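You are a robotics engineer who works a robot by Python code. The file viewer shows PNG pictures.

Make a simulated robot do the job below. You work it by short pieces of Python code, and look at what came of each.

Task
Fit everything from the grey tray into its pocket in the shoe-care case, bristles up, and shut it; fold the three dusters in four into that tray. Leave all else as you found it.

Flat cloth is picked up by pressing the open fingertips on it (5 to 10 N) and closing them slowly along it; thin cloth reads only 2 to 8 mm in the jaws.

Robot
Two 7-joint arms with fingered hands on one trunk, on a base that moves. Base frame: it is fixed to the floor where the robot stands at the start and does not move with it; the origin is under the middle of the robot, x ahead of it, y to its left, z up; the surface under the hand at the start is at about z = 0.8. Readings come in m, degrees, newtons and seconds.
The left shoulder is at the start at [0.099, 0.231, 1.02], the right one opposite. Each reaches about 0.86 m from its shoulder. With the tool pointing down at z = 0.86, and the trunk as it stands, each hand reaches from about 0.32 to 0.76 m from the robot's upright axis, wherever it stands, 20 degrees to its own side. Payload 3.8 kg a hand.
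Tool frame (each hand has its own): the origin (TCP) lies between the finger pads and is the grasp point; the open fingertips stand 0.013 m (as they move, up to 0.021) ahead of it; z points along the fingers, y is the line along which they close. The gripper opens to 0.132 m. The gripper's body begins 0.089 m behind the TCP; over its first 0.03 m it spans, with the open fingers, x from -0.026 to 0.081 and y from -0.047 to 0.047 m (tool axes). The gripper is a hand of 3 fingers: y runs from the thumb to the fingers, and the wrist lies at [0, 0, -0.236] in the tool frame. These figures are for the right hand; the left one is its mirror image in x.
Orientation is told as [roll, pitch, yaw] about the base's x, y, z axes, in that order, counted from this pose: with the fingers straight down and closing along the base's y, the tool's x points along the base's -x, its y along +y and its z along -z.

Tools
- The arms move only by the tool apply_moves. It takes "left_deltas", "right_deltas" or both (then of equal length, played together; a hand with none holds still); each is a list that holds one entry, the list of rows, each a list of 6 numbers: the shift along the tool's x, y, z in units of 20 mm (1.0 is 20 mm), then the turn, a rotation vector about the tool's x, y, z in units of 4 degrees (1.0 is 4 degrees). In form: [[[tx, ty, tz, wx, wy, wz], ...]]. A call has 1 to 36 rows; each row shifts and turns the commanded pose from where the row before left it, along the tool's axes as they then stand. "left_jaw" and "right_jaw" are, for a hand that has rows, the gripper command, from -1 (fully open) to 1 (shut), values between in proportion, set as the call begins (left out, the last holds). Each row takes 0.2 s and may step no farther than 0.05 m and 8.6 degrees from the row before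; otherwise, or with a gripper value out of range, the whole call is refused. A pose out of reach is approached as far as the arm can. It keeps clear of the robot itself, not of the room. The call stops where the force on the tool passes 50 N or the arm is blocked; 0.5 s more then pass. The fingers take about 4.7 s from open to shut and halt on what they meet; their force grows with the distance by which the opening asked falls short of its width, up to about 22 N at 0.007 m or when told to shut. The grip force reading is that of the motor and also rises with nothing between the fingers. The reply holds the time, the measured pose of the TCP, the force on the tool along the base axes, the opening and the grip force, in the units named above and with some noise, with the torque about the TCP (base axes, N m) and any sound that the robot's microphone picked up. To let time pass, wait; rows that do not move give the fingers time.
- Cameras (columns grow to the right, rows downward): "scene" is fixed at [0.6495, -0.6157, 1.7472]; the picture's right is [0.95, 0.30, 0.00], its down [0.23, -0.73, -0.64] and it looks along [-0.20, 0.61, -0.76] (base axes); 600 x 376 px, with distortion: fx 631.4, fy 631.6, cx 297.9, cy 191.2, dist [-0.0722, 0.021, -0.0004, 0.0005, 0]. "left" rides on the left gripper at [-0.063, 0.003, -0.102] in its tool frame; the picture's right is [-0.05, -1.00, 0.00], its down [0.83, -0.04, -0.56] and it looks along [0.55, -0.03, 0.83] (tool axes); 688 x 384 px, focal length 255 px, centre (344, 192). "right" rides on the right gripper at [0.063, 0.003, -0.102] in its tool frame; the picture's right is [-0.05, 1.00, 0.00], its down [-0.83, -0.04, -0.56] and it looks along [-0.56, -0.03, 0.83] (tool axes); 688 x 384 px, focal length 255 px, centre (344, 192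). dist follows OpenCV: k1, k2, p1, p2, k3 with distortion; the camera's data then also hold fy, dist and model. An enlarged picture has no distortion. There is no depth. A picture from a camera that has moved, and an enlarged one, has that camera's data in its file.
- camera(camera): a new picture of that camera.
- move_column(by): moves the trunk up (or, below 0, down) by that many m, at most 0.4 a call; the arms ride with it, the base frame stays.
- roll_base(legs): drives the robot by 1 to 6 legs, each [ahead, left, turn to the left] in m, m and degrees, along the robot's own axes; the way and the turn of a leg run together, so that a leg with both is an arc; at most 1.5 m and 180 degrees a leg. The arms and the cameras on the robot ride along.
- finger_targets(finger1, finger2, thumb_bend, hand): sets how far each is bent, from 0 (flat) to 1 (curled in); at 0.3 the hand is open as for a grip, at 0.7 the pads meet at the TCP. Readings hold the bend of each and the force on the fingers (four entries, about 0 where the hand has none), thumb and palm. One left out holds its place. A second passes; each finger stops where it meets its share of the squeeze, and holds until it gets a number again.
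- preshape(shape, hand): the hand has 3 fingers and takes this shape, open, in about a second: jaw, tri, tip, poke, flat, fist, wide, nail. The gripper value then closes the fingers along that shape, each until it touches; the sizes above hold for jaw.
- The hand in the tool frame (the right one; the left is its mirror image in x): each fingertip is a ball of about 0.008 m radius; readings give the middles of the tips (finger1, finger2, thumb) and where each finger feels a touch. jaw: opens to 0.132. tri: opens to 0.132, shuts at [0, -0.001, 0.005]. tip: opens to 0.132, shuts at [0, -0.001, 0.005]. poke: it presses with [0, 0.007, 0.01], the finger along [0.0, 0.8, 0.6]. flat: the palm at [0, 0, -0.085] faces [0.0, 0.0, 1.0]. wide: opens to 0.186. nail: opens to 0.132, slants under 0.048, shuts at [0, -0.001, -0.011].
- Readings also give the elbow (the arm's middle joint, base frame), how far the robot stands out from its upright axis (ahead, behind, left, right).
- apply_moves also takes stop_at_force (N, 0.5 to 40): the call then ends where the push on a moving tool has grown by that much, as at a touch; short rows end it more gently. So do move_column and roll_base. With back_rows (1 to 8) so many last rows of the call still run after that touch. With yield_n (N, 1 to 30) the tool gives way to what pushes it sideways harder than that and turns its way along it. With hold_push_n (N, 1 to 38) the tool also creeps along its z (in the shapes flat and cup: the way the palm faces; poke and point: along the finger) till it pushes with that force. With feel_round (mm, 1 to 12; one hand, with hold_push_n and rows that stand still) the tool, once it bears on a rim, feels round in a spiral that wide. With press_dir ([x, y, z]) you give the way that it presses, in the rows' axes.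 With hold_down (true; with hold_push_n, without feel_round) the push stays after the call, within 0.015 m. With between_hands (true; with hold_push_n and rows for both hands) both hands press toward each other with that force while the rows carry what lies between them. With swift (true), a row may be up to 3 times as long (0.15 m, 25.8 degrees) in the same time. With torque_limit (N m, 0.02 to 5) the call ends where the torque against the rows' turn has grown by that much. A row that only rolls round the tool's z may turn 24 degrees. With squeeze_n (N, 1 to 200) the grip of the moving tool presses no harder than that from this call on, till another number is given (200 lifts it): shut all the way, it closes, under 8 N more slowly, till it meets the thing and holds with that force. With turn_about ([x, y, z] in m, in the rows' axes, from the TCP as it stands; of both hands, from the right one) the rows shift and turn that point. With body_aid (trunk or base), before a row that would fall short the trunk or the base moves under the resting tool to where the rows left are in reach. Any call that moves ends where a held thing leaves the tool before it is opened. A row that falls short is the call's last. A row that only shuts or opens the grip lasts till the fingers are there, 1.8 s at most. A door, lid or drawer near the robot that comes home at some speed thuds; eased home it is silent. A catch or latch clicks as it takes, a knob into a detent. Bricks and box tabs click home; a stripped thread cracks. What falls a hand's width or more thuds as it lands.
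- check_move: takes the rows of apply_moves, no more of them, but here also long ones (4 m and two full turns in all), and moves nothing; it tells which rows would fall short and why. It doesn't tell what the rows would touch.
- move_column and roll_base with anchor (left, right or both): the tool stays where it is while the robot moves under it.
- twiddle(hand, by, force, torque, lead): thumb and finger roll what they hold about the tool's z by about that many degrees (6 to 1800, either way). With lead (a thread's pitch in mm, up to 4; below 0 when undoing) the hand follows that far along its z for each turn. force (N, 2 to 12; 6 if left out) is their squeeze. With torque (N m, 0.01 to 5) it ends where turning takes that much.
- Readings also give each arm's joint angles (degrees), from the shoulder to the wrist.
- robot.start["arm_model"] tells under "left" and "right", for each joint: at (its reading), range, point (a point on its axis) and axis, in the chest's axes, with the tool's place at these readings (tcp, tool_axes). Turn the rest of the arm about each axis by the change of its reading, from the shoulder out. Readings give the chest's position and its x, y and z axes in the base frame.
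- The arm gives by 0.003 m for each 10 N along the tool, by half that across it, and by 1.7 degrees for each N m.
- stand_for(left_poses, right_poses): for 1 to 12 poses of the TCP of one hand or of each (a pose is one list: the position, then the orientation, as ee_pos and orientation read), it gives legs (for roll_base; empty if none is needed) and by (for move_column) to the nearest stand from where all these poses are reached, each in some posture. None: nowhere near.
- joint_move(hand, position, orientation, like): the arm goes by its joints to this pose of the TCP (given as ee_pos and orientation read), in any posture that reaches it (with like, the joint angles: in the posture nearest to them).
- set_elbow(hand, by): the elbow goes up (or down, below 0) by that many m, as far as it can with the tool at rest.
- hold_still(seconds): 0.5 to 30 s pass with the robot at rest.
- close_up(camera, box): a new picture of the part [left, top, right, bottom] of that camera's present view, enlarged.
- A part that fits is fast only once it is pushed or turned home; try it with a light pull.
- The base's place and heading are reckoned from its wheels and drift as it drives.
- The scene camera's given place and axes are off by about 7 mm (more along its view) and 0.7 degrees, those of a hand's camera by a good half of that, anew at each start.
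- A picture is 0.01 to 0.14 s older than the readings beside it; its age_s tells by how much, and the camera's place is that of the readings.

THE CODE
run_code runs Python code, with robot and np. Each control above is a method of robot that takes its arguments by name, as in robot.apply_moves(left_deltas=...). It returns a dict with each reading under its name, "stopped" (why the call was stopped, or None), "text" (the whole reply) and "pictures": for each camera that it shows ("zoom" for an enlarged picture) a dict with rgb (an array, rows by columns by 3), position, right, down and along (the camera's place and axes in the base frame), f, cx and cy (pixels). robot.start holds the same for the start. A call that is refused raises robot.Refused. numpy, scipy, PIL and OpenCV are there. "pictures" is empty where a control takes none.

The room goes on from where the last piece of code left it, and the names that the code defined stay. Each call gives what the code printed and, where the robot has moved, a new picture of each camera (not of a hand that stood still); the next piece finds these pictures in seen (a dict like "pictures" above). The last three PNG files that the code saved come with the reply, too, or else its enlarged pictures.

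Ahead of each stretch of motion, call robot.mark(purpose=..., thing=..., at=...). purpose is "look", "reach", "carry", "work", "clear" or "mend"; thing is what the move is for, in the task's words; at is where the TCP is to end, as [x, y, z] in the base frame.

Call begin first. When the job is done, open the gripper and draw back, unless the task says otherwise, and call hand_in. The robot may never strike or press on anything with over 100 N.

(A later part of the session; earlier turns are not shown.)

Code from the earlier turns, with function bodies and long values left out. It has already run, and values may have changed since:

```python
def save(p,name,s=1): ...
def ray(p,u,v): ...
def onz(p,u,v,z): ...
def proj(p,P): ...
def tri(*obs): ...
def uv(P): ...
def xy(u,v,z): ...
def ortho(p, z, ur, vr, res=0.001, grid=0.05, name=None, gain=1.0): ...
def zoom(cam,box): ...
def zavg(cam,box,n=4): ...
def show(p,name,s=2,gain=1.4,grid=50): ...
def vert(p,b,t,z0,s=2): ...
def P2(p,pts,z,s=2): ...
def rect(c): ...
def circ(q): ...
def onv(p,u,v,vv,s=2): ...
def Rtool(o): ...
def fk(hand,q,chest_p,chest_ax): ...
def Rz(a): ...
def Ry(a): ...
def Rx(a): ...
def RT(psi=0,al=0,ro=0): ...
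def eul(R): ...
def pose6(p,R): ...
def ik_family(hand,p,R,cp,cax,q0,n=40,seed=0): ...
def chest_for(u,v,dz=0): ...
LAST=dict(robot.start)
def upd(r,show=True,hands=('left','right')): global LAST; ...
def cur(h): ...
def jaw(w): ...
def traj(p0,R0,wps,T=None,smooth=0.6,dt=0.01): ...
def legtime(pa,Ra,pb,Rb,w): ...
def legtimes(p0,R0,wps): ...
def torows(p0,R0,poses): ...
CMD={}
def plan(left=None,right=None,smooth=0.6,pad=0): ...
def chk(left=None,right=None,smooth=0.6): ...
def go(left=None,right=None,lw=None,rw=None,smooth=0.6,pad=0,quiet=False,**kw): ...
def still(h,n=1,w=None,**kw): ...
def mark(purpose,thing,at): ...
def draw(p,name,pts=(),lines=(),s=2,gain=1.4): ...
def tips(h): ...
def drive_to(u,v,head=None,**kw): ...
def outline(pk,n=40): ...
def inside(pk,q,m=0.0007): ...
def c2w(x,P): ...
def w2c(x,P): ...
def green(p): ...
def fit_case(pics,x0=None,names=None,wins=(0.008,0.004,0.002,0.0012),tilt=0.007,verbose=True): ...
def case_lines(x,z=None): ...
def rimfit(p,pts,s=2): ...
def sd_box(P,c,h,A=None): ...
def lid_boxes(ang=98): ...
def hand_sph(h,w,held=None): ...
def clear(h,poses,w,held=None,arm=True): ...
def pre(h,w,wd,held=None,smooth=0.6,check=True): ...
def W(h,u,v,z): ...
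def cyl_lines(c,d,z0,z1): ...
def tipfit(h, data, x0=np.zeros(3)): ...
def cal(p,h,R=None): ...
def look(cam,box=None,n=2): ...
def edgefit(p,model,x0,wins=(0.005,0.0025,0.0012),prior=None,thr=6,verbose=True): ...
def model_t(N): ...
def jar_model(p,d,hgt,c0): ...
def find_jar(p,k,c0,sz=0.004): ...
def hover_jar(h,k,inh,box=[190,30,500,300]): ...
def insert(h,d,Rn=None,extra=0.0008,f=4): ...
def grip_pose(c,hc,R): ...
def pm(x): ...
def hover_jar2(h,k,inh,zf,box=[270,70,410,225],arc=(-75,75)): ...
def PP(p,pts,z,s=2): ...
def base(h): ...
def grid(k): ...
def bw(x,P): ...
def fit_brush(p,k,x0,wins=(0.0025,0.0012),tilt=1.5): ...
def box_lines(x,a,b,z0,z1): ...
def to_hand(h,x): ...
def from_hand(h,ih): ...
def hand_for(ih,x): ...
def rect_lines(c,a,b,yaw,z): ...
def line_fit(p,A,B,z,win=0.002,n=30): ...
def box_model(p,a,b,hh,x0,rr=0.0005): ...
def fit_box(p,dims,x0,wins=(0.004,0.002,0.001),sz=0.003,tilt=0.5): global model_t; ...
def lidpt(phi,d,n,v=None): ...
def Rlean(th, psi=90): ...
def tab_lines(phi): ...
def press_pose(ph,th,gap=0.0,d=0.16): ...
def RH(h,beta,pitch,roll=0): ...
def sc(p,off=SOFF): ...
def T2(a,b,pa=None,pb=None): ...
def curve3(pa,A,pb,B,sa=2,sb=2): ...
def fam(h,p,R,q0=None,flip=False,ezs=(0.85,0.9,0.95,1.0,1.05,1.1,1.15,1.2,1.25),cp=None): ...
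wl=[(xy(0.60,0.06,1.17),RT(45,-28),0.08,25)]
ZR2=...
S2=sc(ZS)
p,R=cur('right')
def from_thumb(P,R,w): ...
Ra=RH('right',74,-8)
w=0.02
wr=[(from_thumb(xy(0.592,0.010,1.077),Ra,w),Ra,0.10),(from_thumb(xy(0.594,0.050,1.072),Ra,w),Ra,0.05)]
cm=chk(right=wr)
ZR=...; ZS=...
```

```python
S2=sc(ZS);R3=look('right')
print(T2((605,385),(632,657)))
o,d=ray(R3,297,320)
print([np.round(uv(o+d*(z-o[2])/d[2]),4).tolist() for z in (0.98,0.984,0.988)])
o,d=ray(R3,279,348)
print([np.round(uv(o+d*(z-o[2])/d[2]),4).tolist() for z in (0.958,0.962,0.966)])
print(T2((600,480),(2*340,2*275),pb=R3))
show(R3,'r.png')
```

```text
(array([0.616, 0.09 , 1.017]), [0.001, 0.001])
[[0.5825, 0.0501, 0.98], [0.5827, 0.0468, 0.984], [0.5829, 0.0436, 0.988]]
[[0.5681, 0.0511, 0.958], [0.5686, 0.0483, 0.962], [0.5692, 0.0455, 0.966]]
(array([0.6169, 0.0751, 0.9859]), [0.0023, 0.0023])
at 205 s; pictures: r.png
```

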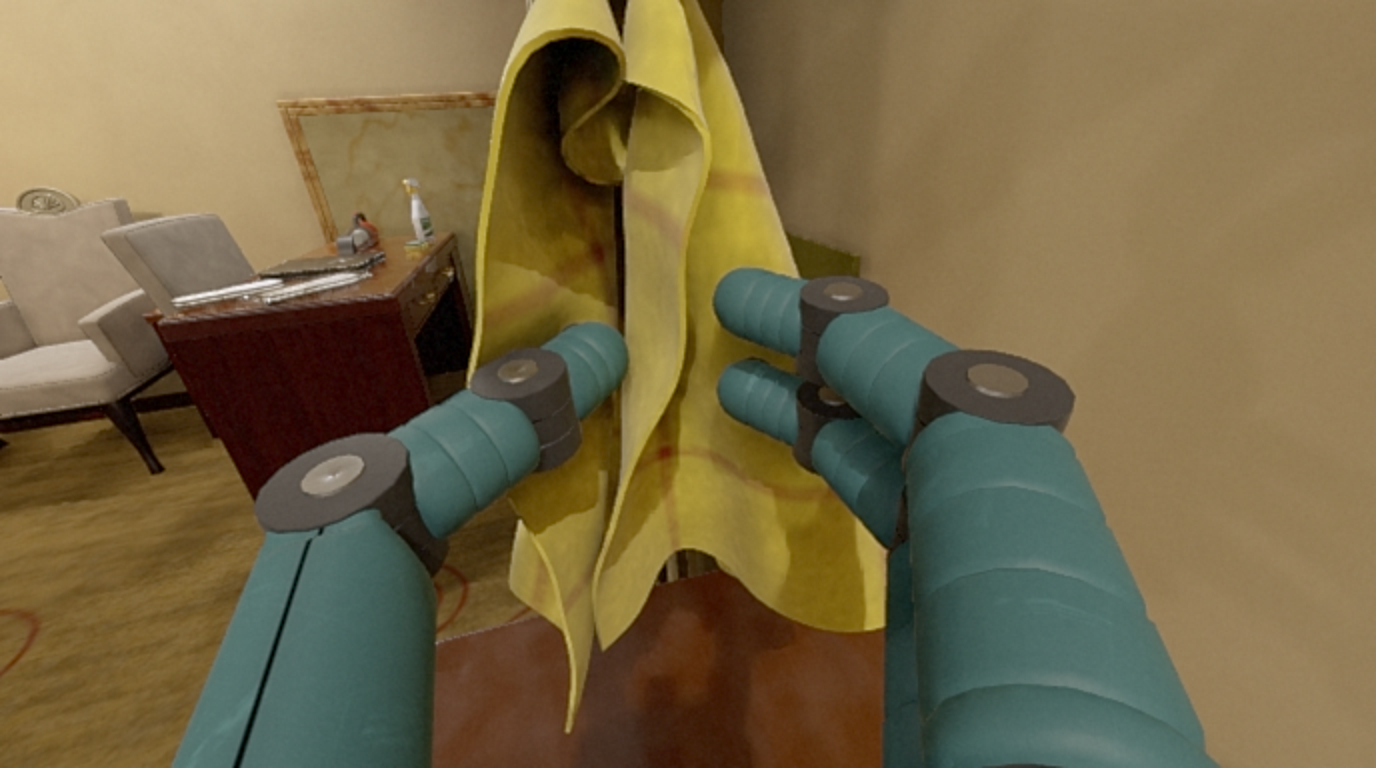

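```python
Rb=RH('right',72,-15)
wr=[(from_thumb(xy(0.586,0.062,1.04),Ra,w),Ra,0.05),(from_thumb(xy(0.582,0.066,1.005),Rb,w),Rb,0.05)]
cm=chk(right=wr)
if 'every row' in cm['text']:
    r=go(right=wr,pad=2)
    ZS=look('scene',[335,35,475,180],n=2);ZR=look('right',[250,60,450,300],n=2)
    show(ZS,'zs.png',s=2);show(ZR,'zr.png',s=2)
    print([np.round(uv(t),4) for t in tips('right')])
```

```text
10 rows: every row is in reach
right fingertips at the last pose, as now bent (base frame): [[0.597, 0.164, 1.017], [0.598, 0.17, 0.994], [0.561, 0.171, 1.005]]
t=207.8 stopped=None
  right uv [0.5991 0.0567 1.0044] ro/al/psi [178.9  74.6  70.9] F [0.2, 0.0, 0.3] w 0.0195 gf 0.1 ff [0.0, 0.1, 0.1, 0.0, 0.1, 0.0] elb [ 0.397 -0.417  0.863] q [ 82  46 -43 108 127  -4  32]
  TEXT: right joints allow a turn about the tool's z of: [170.0, -230.0] | stops so far: 1
[array([0.6171, 0.0535, 1.0178]), array([0.6196, 0.0585, 0.9935]), array([0.5825, 0.0665, 1.0053])]
at 208 s; pictures: scene, right, zs.png, zr.png
```

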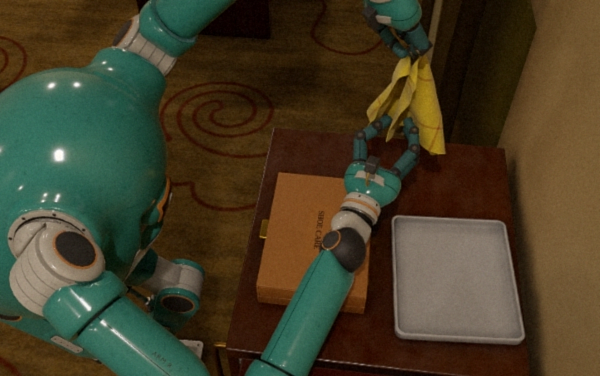

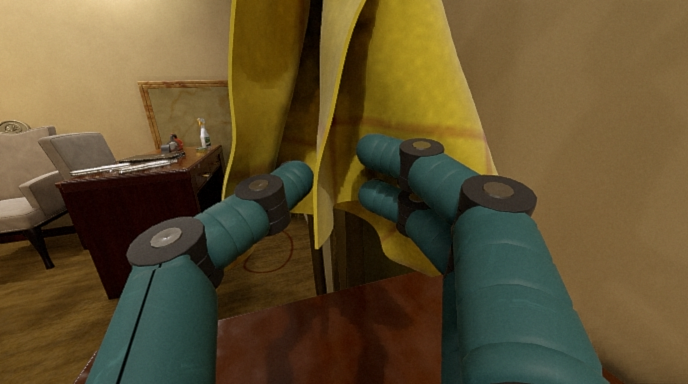

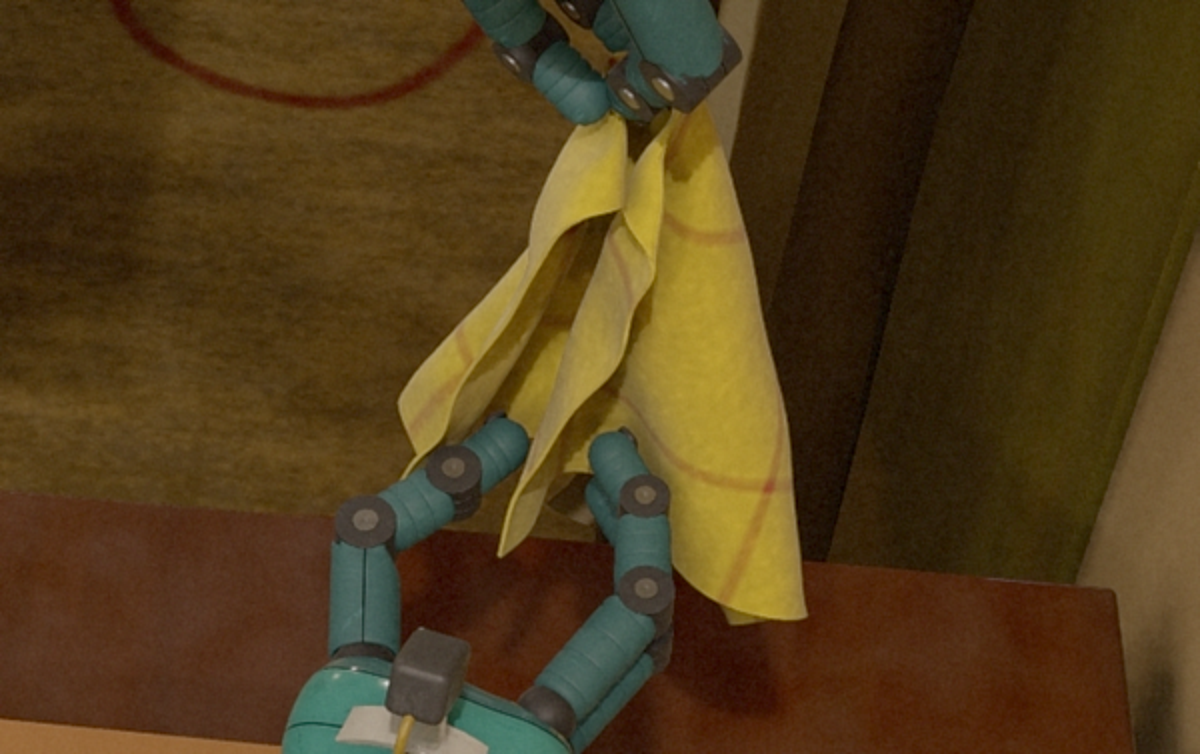

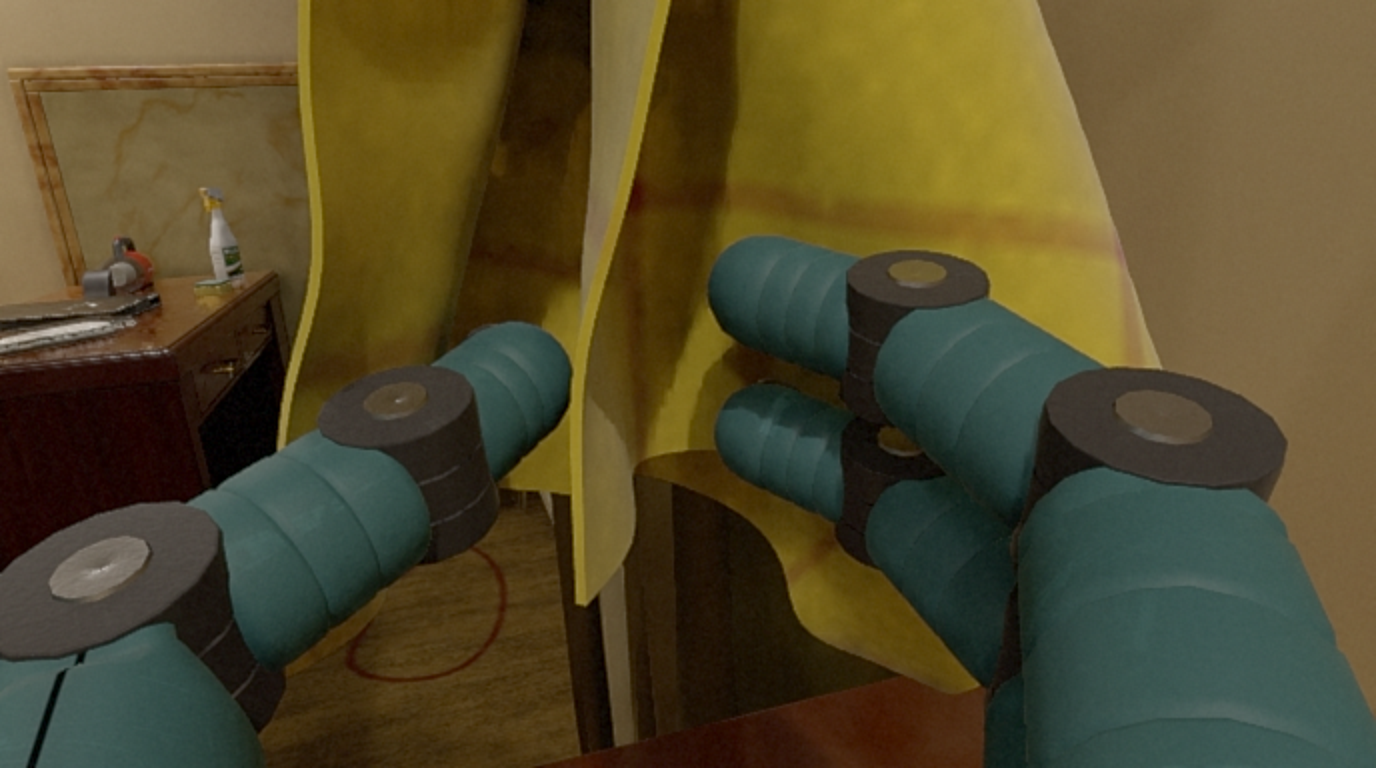

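```python
S2=sc(ZS)
X,e=tri((S2,500/2,556/2),(ZR,583/2,603/2));p,R=cur('right');print(uv(X),e,'tool',R.T@(X-p))
print(LAST['right_fingertips'],LAST['right_ft_force'])
```

```text
[0.5858 0.0424 0.9819] [0.0003, 0.0003] tool [-0.017  -0.0083 -0.023 ]
[[0.0122, 0.0182, 0.006], [-0.0128, 0.0189, 0.0049], [-0.0001, -0.0188, 0.0043]] [0.2, 0.0, 0.3]
at 208 s; pictures: none, as the robot has not moved
```

```python
p,R=cur('right')
pt=p+R@np.array([-0.003,-0.003,-0.006])
r=go(right=[(pt,R,0.03)],rw=0.0,squeeze_n=15,pad=4)
print(LAST['right_fingertips'])
ZS=look('scene',[335,35,475,180],n=2);R3=look('right')
show(ZS,'zs.png',s=2);show(R3,'r.png',s=2)
```

```text
t=211.1 stopped=None
  right uv [0.5948 0.0542 1.0033] ro/al/psi [177.2  74.5  69.3] F [0.2, -0.1, 0.2] w 0.0 gf 15.3 ff [0.0, 0.1, 0.1, 0.1, 0.1, 0.0] elb [ 0.395 -0.42   0.86 ] q [ 82  46 -43 109 126  -4  31]
  TEXT: right joints allow a turn about the tool's z of: [170.0, -230.0] | the right forearm leant on something, up to 34 N | hardest press of base, trunk or arm so far: 34 N | stops so far: 1
[[0.0131, 0.0028, 0.0056], [-0.0116, 0.0043, 0.0053], [0.0006, -0.0069, 0.0047]]
at 212 s; hardest press of base, trunk or arm so far: 34 N; pictures: scene, right, zs.png, r.png
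```

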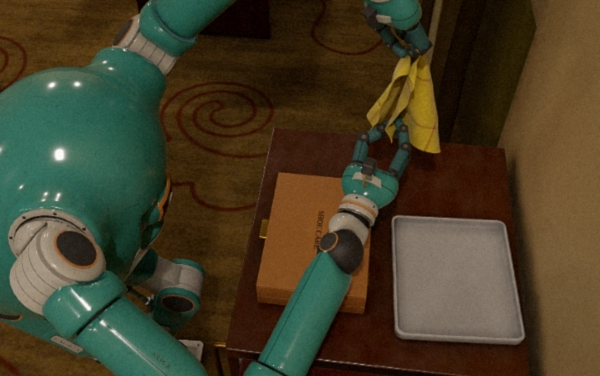

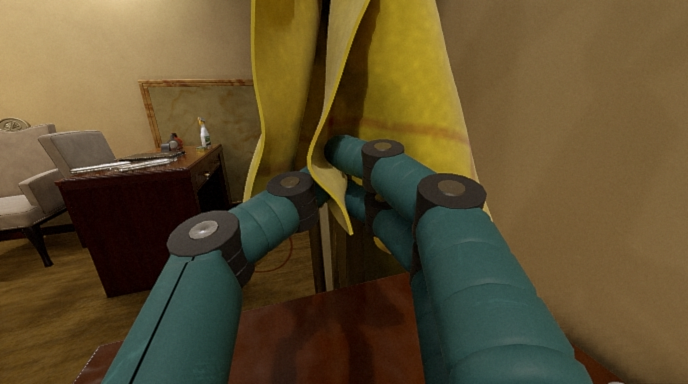

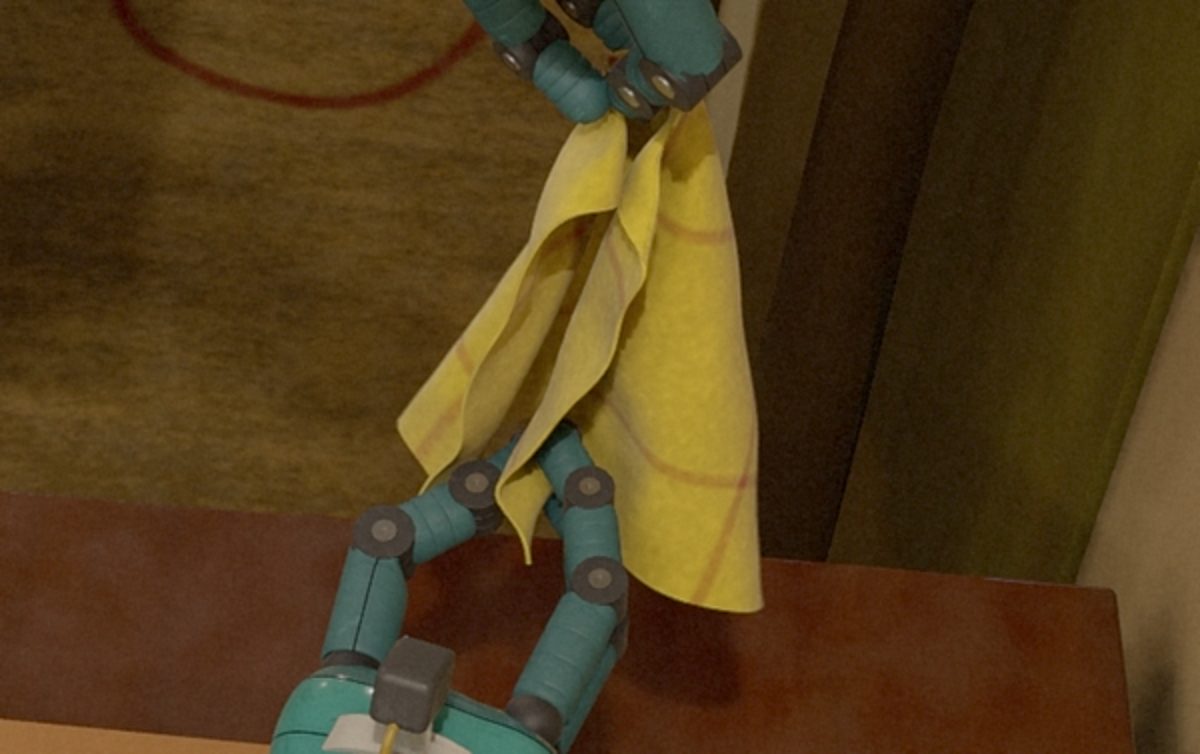

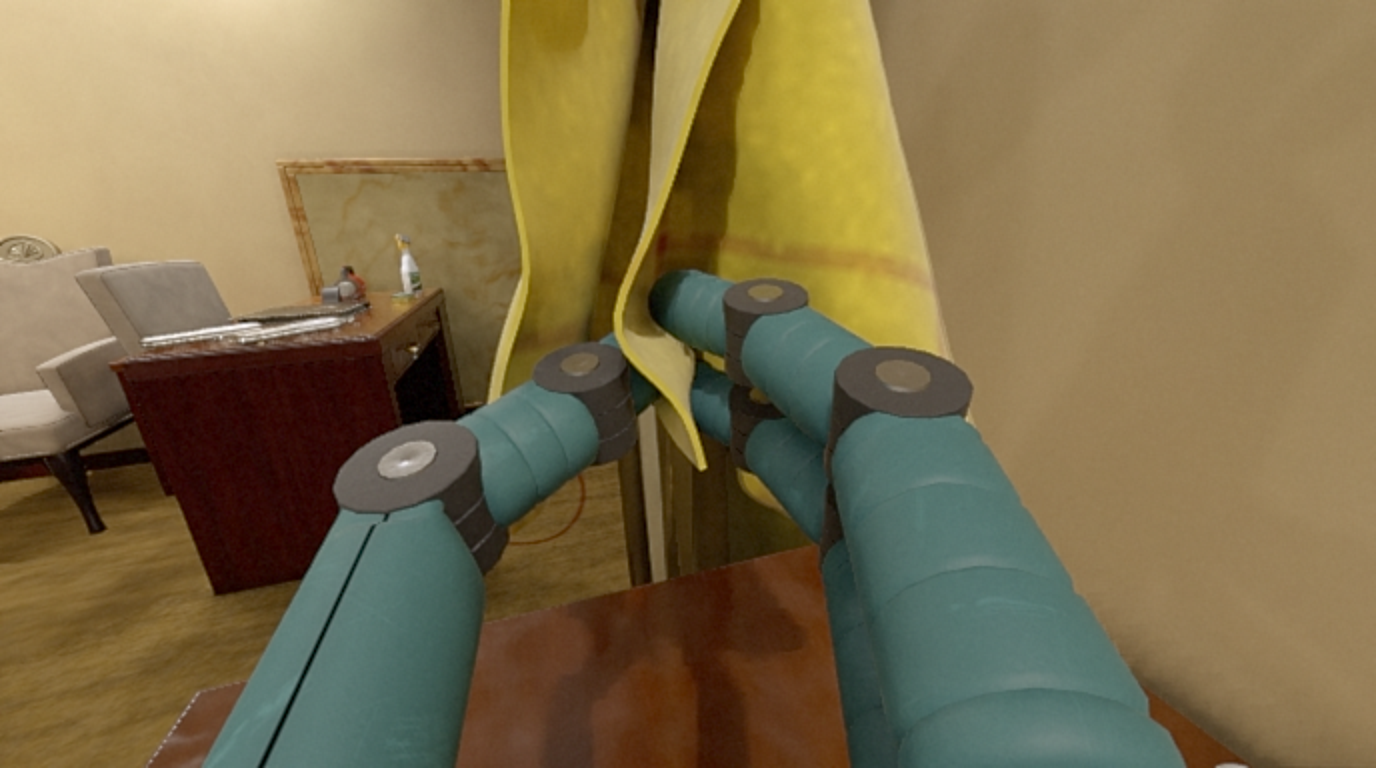

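```python
p,R=cur('right')
fam('right',p,R,ezs=(0.87,0.9,0.93,0.96,1.0))
mark('mend','right elbow off the table',p)
r=upd(robot.set_elbow(hand='right',by=0.05));CMD.pop('right',None)
print(LAST['right_fingertips'])
```

```text
[ 83  48 -45 109 155  -3   4] [ 0.4  -0.42  0.87]
    [ 83  48 -45 109 164  -3  -5] [ 0.4  -0.42  0.87]
t=212.5 stopped=None
  left uv [0.5993 0.0602 1.1709] ro/al/psi [  0.  -27.8  45.1] F [-0.4, 0.5, -0.6] w 0.0 gf 14.6 ff [0.0, 0.0, 0.1, 0.0, 0.1, 0.1] elb [0.365 0.203 1.253] q [167  42 -92  62 -79 116   2]
  right uv [0.594  0.0533 1.0004] ro/al/psi [178.9  74.7  70.8] F [0.2, -0.1, 0.2] w 0.0 gf 14.6 ff [0.0, 0.1, 0.0, 0.1, 0.0, 0.0] elb [ 0.395 -0.423  0.864] q [ 82  47 -44 109 137  -3  22]
  TEXT: right hand out of reach, approached as far as the arm can: row 1 | the right forearm leant on something, up to 33 N | hardest press of base, trunk or arm so far: 34 N | stops so far: 1
[[0.0131, 0.0028, 0.0056], [-0.0116, 0.0043, 0.0053], [0.0006, -0.0069, 0.0047]]
at 213 s; hardest press of base, trunk or arm so far: 34 N; pictures: scene
```

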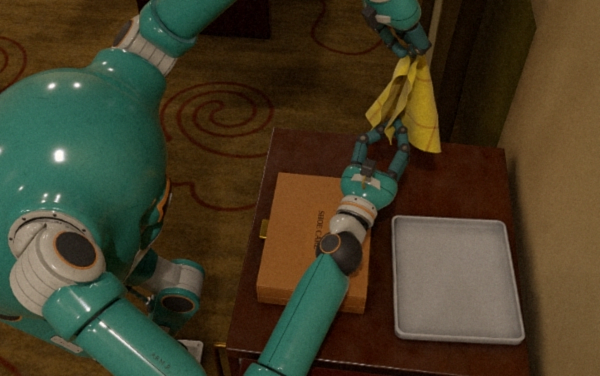

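```python
p,R=cur('right');pl,Rl=cur('left')
wr=[(xy(0.585,0.02,1.05),RH('right',78,8),0.10,35),(xy(0.55,-0.075,1.19),RT(-92,48),0.12,35)]
wl=[(xy(0.595,0.07,1.175),RT(35,-28),0.08,30),(xy(0.575,0.085,1.19),RT(5,-30),0.08,30)]
cm=chk(left=wl,right=wr)
fam('right',wr[0][0],wr[0][1]);print();fam('right',wr[1][0],wr[1][1],q0=[140,60,-70,80,110,-80,60])
```

```text
14 rows: every row is in reach
left fingertips at the last pose, as now bent (base frame): [[0.563, 0.195, 1.19], [0.541, 0.188, 1.182], [0.555, 0.181, 1.186]]
right fingertips at the last pose, as now bent (base frame): [[0.557, 0.039, 1.194], [0.56, 0.023, 1.176], [0.549, 0.029, 1.186]]
    [ 85  31  -9 108  82 -65  77] [ 0.42 -0.35  0.85]
    [ 89  46 -23 108  92 -48  78] [ 0.42 -0.41  0.9 ]
    [ 96  56 -36 108 102 -36  76] [ 0.41 -0.45  0.95]
    [104  64 -50 109 115 -26  69] [ 0.41 -0.46  1.  ]
    [116  69 -67 109 136 -17  52] [ 0.4  -0.47  1.05]
    [126  71 -80 109 164 -13  28] [ 0.39 -0.47  1.08]

    [ 125   37   -5   76   95 -115   78] [ 0.46 -0.32  1.07]
    [ 128   50  -24   76  111 -101   75] [ 0.44 -0.38  1.1 ]
    [139  62 -52  77 130 -87  66] [ 0.4  -0.42  1.15]
    [156  67 -82  77 147 -78  56] [ 0.36 -0.43  1.2 ]
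    [ 170   67 -106   77  162  -73   46] [ 0.33 -0.42  1.24]
at 215 s; hardest press of base, trunk or arm so far: 34 N; pictures: scene
```

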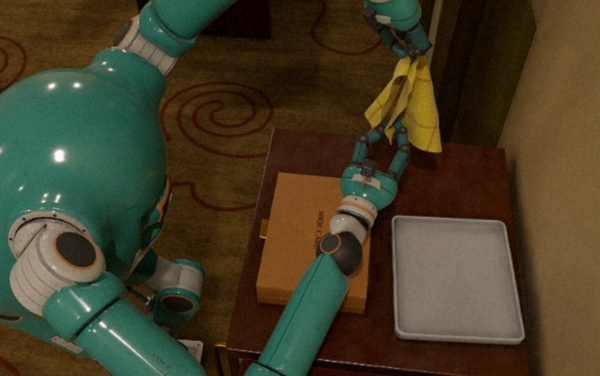

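```python
mark('carry','yellow duster',wr[-1][0])
r=go(left=wl,right=wr)
print(LAST['right_fingertips'],LAST['left_fingertips'])
S=look('scene');show(S,'s.png')
```

```text
t=218.0 stopped=None
  left uv [0.5753 0.0852 1.1895] ro/al/psi [  0.2 -30.    4.8] F [-0.6, 0.6, -0.1] w 0.0 gf 15.0 ff [0.0, 0.0, 0.0, 0.1, 0.0, 0.0] elb [0.342 0.306 1.245] q [167  61 -82  83 -77 105 -28]
  right uv [ 0.551  -0.0751  1.1898] ro/al/psi [  0.   47.9 -91.6] F [0.0, 0.3, -0.2] w 0.0 gf 15.2 ff [0.0, 0.0, 0.1, 0.0, 0.1, 0.1] elb [ 0.375 -0.429  1.18 ] q [149  66 -70  76 140 -81  60]
  TEXT: left joints allow a turn about the tool's z of: [140.0, -200.0] | right joints allow a turn about the tool's z of: [120.0, -240.0] | hardest press of base, trunk or arm so far: 34 N | stops so far: 1
[[0.0119, 0.0041, 0.0068], [-0.0119, 0.0025, 0.0048], [0.0004, -0.0053, 0.0047]] [[-0.0131, 0.0029, 0.0055], [0.012, 0.0029, 0.0021], [0.0004, -0.007, 0.0043]]
at 218 s; hardest press of base, trunk or arm so far: 34 N; pictures: scene, right, left, s.png
```

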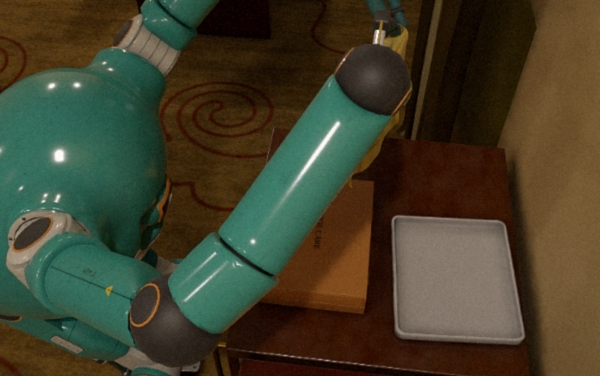

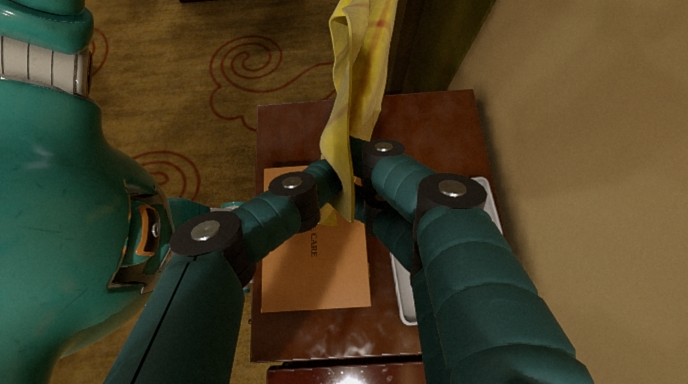

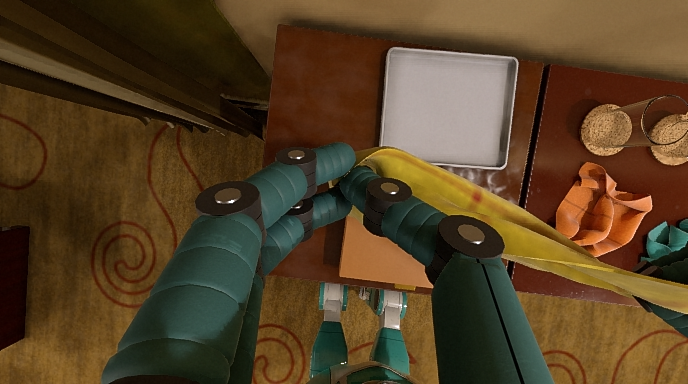

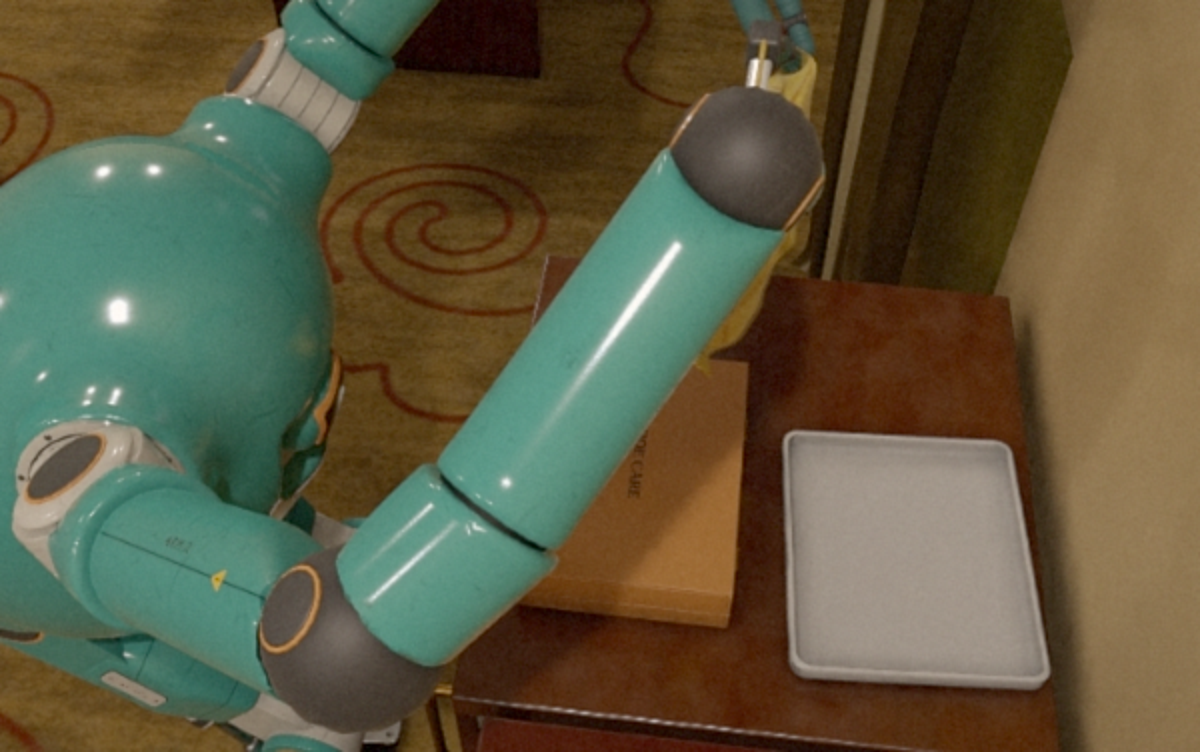

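```python
wl=[(xy(0.565,0.125,1.20),RT(-10,-42),0.10,40),(xy(0.53,0.16,1.13),RT(-50,-68),0.15,40),(xy(0.53,0.13,1.06),RH('left',-82,0),0.15,40)]
wr=[(xy(0.551,-0.075,1.20),RT(-92,48),0.1),(xy(0.55,-0.085,1.23),RT(-100,44),0.1),(xy(0.55,-0.09,1.24),RT(-104,42),0.1)]
cm=chk(left=wl,right=wr)
fam('left',wl[-1][0],wl[-1][1],q0=[100,70,-50,110,-110,20,-60])
```

```text
17 rows: left hand would fall short: row 15, 16 (row 15: joint 7 at its end (1 is at the shoulder); short by 0.011 m and 6.0 degrees; another posture of the arm reaches the last pose; with body_aid the robot looks for a place from which the rows are in reach)
left fingertips at the last pose, as now bent (base frame): [[0.503, 0.218, 1.072], [0.501, 0.222, 1.048], [0.493, 0.217, 1.06]]
right fingertips at the last pose, as now bent (base frame): [[0.562, 0.024, 1.242], [0.56, 0.005, 1.228], [0.553, 0.014, 1.236]]
    [  58   58   17  109  -51   67 -127] [0.3  0.44 0.85]
    [  54   71    9  109  -36   57 -139] [0.27 0.47 0.9 ]
    [  52   82    2  109  -21   52 -151] [0.25 0.49 0.95]
    [  53   92   -7  109   -6   49 -165] [0.24 0.5  1.  ]
    [  56   97  -14  109    2   49 -172] [0.23 0.5  1.03]
at 219 s; hardest press of base, trunk or arm so far: 34 N; pictures: scene
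```

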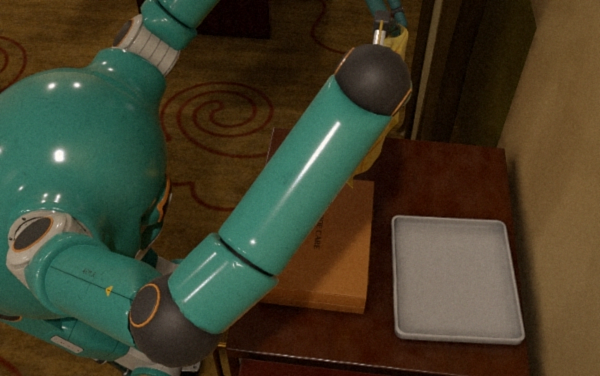

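```python
for v_ in (0.08,-0.02):
  for hd,pt in ((-80,0),(-80,15),(-60,0),(-60,15),(-45,0)):
    print(v_,hd,pt);fam('left',xy(0.55,v_,1.04),RH('left',hd,pt),q0=[80,70,-30,110,-60,30,-110],ezs=(0.9,1.0,1.1))
print('spread');fam('left',xy(0.5,0.08,1.13),RT(-90,-20),q0=[140,70,-70,90,-60,90,-110],ezs=(1.0,1.1,1.2))
print('lay');fam('left',xy(0.47,0.08,0.88),RT(-90,-20),q0=[140,70,-70,90,-60,90,-110],ezs=(0.95,1.0,1.1,1.2))
```

```text
0.08 -80 0
    [  60   70   -2  112  -41   47 -139] [0.29 0.46 0.9 ]
    [  69   90  -26  112   -6   38 -168] [0.27 0.49 1.  ]
0.08 -80 15
    [  70   64    2  110  -61   67 -118] [0.33 0.43 0.9 ]
    [  76   86  -21  110  -36   49 -137] [0.29 0.48 1.  ]
    [ 130   99  -89  112   -6   41 -164] [0.27 0.48 1.1 ]
0.08 -60 0
    [  49   73    5  129  -80   29 -100] [0.25 0.48 0.9 ]
    [  49   93   -6  129  -40   10 -133] [0.23 0.5  1.  ]
0.08 -60 15
    [ 63  68   8 127 -86  57 -89] [0.3  0.45 0.9 ]
    [ 62  90  -5 127 -71  34 -96] [0.26 0.5  1.  ]
    [ 132  107  -88  130  -39   16 -125] [0.23 0.49 1.1 ]
0.08 -45 0
    [  50   73    4  141 -128   35  -53] [0.26 0.48 0.9 ]
    [  50   92   -5  141 -153   22  -19] [0.23 0.5  1.  ]
-0.02 -80 0
    [  74   63  -18  117  -59   35 -124] [0.35 0.42 0.9 ]
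    [  91   80  -46  118  -16   22 -159] [0.33 0.45 1.  ]
-0.02 -80 15
    [  81   56  -11  114  -76   60 -105] [0.38 0.38 0.9 ]
    [  93   76  -37  115  -54   39 -118] [0.35 0.44 1.  ]
    [ 128   87  -83  116  -17   26 -150] [0.33 0.44 1.1 ]
-0.02 -60 0
    [  71   65  -18  134 -120   32  -64] [0.34 0.43 0.9 ]
    [  87   82  -42  134 -148   16  -27] [0.32 0.46 1.  ]
-0.02 -60 15
    [  80   57  -11  130 -107   60  -71] [0.38 0.39 0.9 ]
    [  91   77  -32  131 -104   37  -63] [0.34 0.44 1.  ]
    [ 127   89  -77  132 -110   17  -49] [0.31 0.45 1.1 ]
-0.02 -45 0
    [  77   62  -24  143 -152   52  -36] [0.36 0.41 0.9 ]
    [  92   77  -45  144 -164   45  -12] [0.35 0.44 0.99]
spread
    [ 157   72  -79   87  -46  100 -119] [0.34 0.37 1.2 ]
lay
    [  89   64  -25  123  -79  101 -102] [0.38 0.4  0.95]
    [  97   73  -38  124  -75   90 -104] [0.37 0.42 1.  ]
    [ 128   83  -79  125  -65   70 -112] [0.34 0.43 1.1 ]
    [ 168   78 -130  124  -51   51 -125] [0.31 0.4  1.2 ]
at 219 s; hardest press of base, trunk or arm so far: 34 N; pictures: none, as the robot has not moved
```

```python
wl=[(xy(0.565,0.115,1.20),RT(-8,-42),0.10,40),(xy(0.535,0.135,1.14),RT(-42,-64),0.15,40),(xy(0.53,0.11,1.08),RH('left',-68,10),0.15,40)]
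cm=chk(left=wl,right=wr)
if 'every row' in cm['text']:
    mark('reach','yellow duster',xy(0.55,0.0,1.04))
    r=still('left',2,w=0.03)
    r=go(left=wl,right=wr,pad=2)
    print(LAST['right_fingertips'])
    S=look('scene');L1=look('left');R1=look('right');show(S,'s.png');show(L1,'l.png');show(R1,'r.png')
```

```text
14 rows: every row is in reach
left fingertips at the last pose, as now bent (base frame): [[0.508, 0.198, 1.091], [0.504, 0.205, 1.068], [0.498, 0.196, 1.079]]
right fingertips at the last pose, as now bent (base frame): [[0.563, 0.024, 1.242], [0.56, 0.005, 1.228], [0.553, 0.014, 1.236]]
t=220.6 stopped=None
  left uv [0.5754 0.085  1.1896] ro/al/psi [  0.2 -29.9   4.8] F [-0.7, 0.6, 0.0] w 0.0313 gf 0.0 ff [0.0, 0.0, 0.0, 0.0, 0.0, 0.0] elb [0.342 0.306 1.245] q [167  61 -82  83 -77 105 -28]
  TEXT: left joints allow a turn about the tool's z of: [140.0, -200.0] | hardest press of base, trunk or arm so far: 34 N | stops so far: 1
t=223.9 stopped=None
  left uv [0.53   0.1101 1.0804] ro/al/psi [  0.2 -79.9 -68. ] F [-1.2, 0.6, 0.7] w 0.0313 gf 0.0 ff [0.1, 0.0, 0.0, 0.0, 0.0, 0.1] elb [0.198 0.497 1.098] q [ 123  112  -78  123   -6   30 -156]
  right uv [ 0.5502 -0.0903  1.2405] ro/al/psi [   0.    42.1 -104.1] F [0.1, -0.2, -0.4] w 0.0 gf 15.2 ff [0.0, 0.0, 0.0, 0.0, 0.1, 0.0] elb [ 0.367 -0.406  1.21 ] q [155  62 -66  69 129 -91  75]
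  TEXT: left joints allow a turn about the tool's z of: [10.0, -330.0] | right joints allow a turn about the tool's z of: [100.0, -250.0] | hardest press of base, trunk or arm so far: 34 N | stops so far: 1
[[0.0119, 0.0041, 0.0068], [-0.0119, 0.0025, 0.0048], [0.0004, -0.0053, 0.0047]]
at 224 s; hardest press of base, trunk or arm so far: 34 N; pictures: scene, right, left, s.png, l.png, r.png
```

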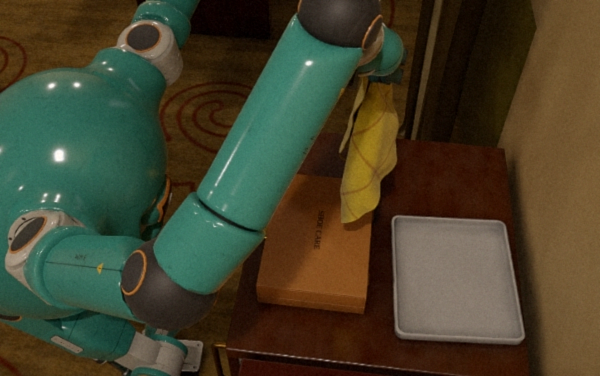

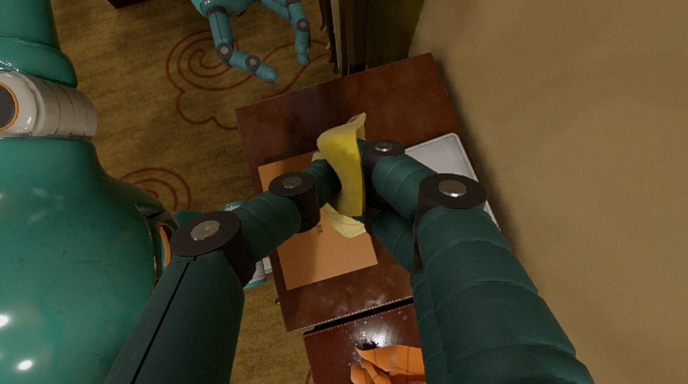

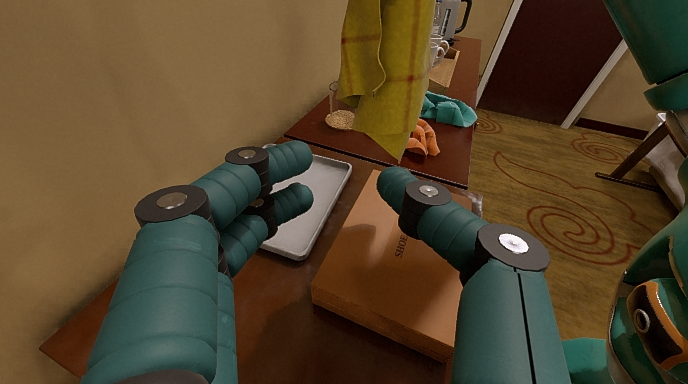

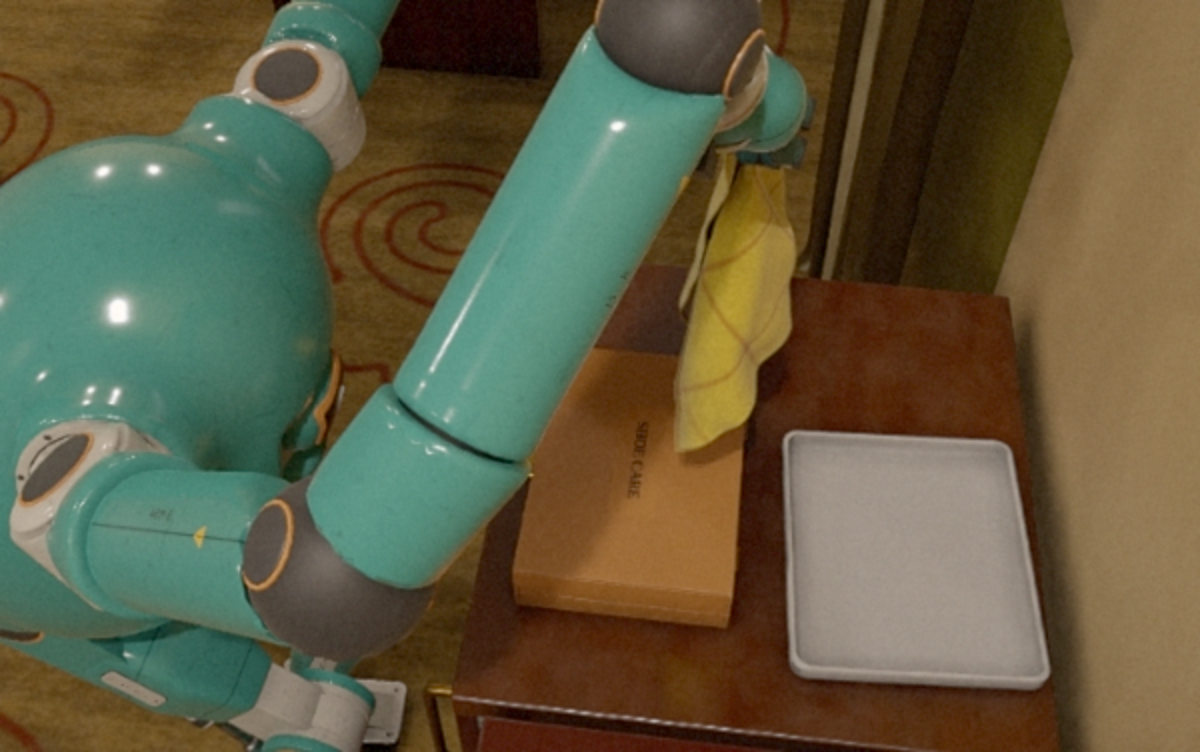

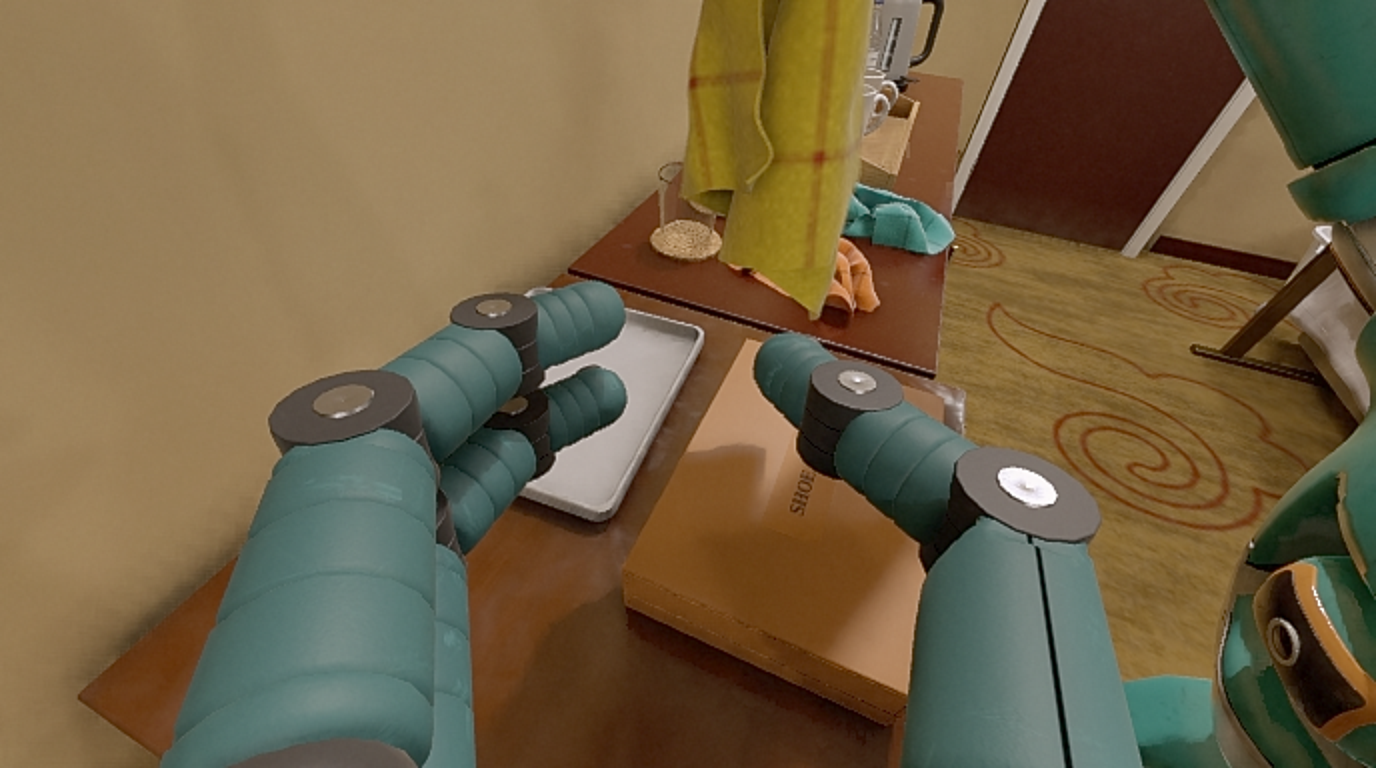

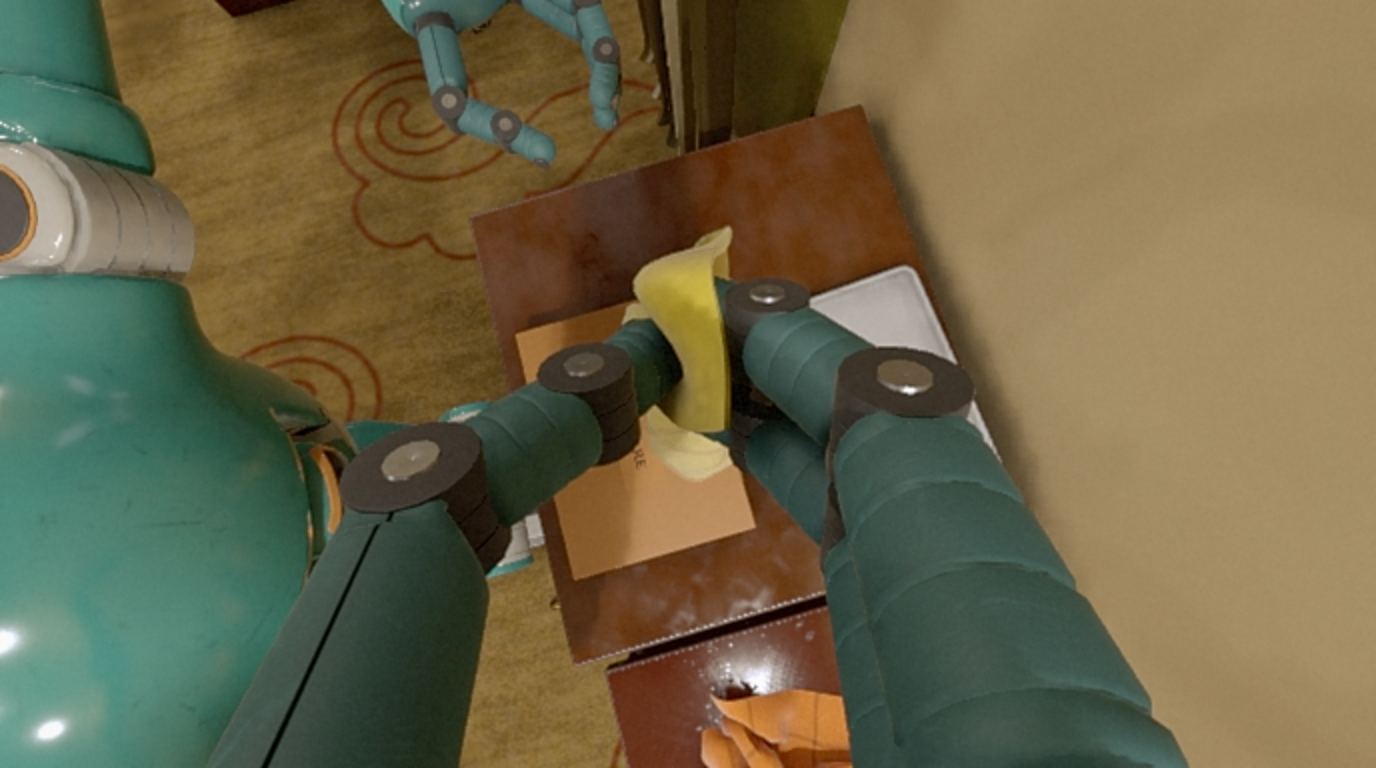

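```python
import time
time.sleep(1.5)
ZS=look('scene',[310,60,430,240],n=3);ZL=look('left',[300,0,480,170],n=3)
show(ZS,'zs.png',s=2,gain=1.6);show(ZL,'zl.png',s=2,gain=1.6)
```

```text
at 227 s; hardest press of base, trunk or arm so far: 34 N; pictures: zs.png, zl.png
```

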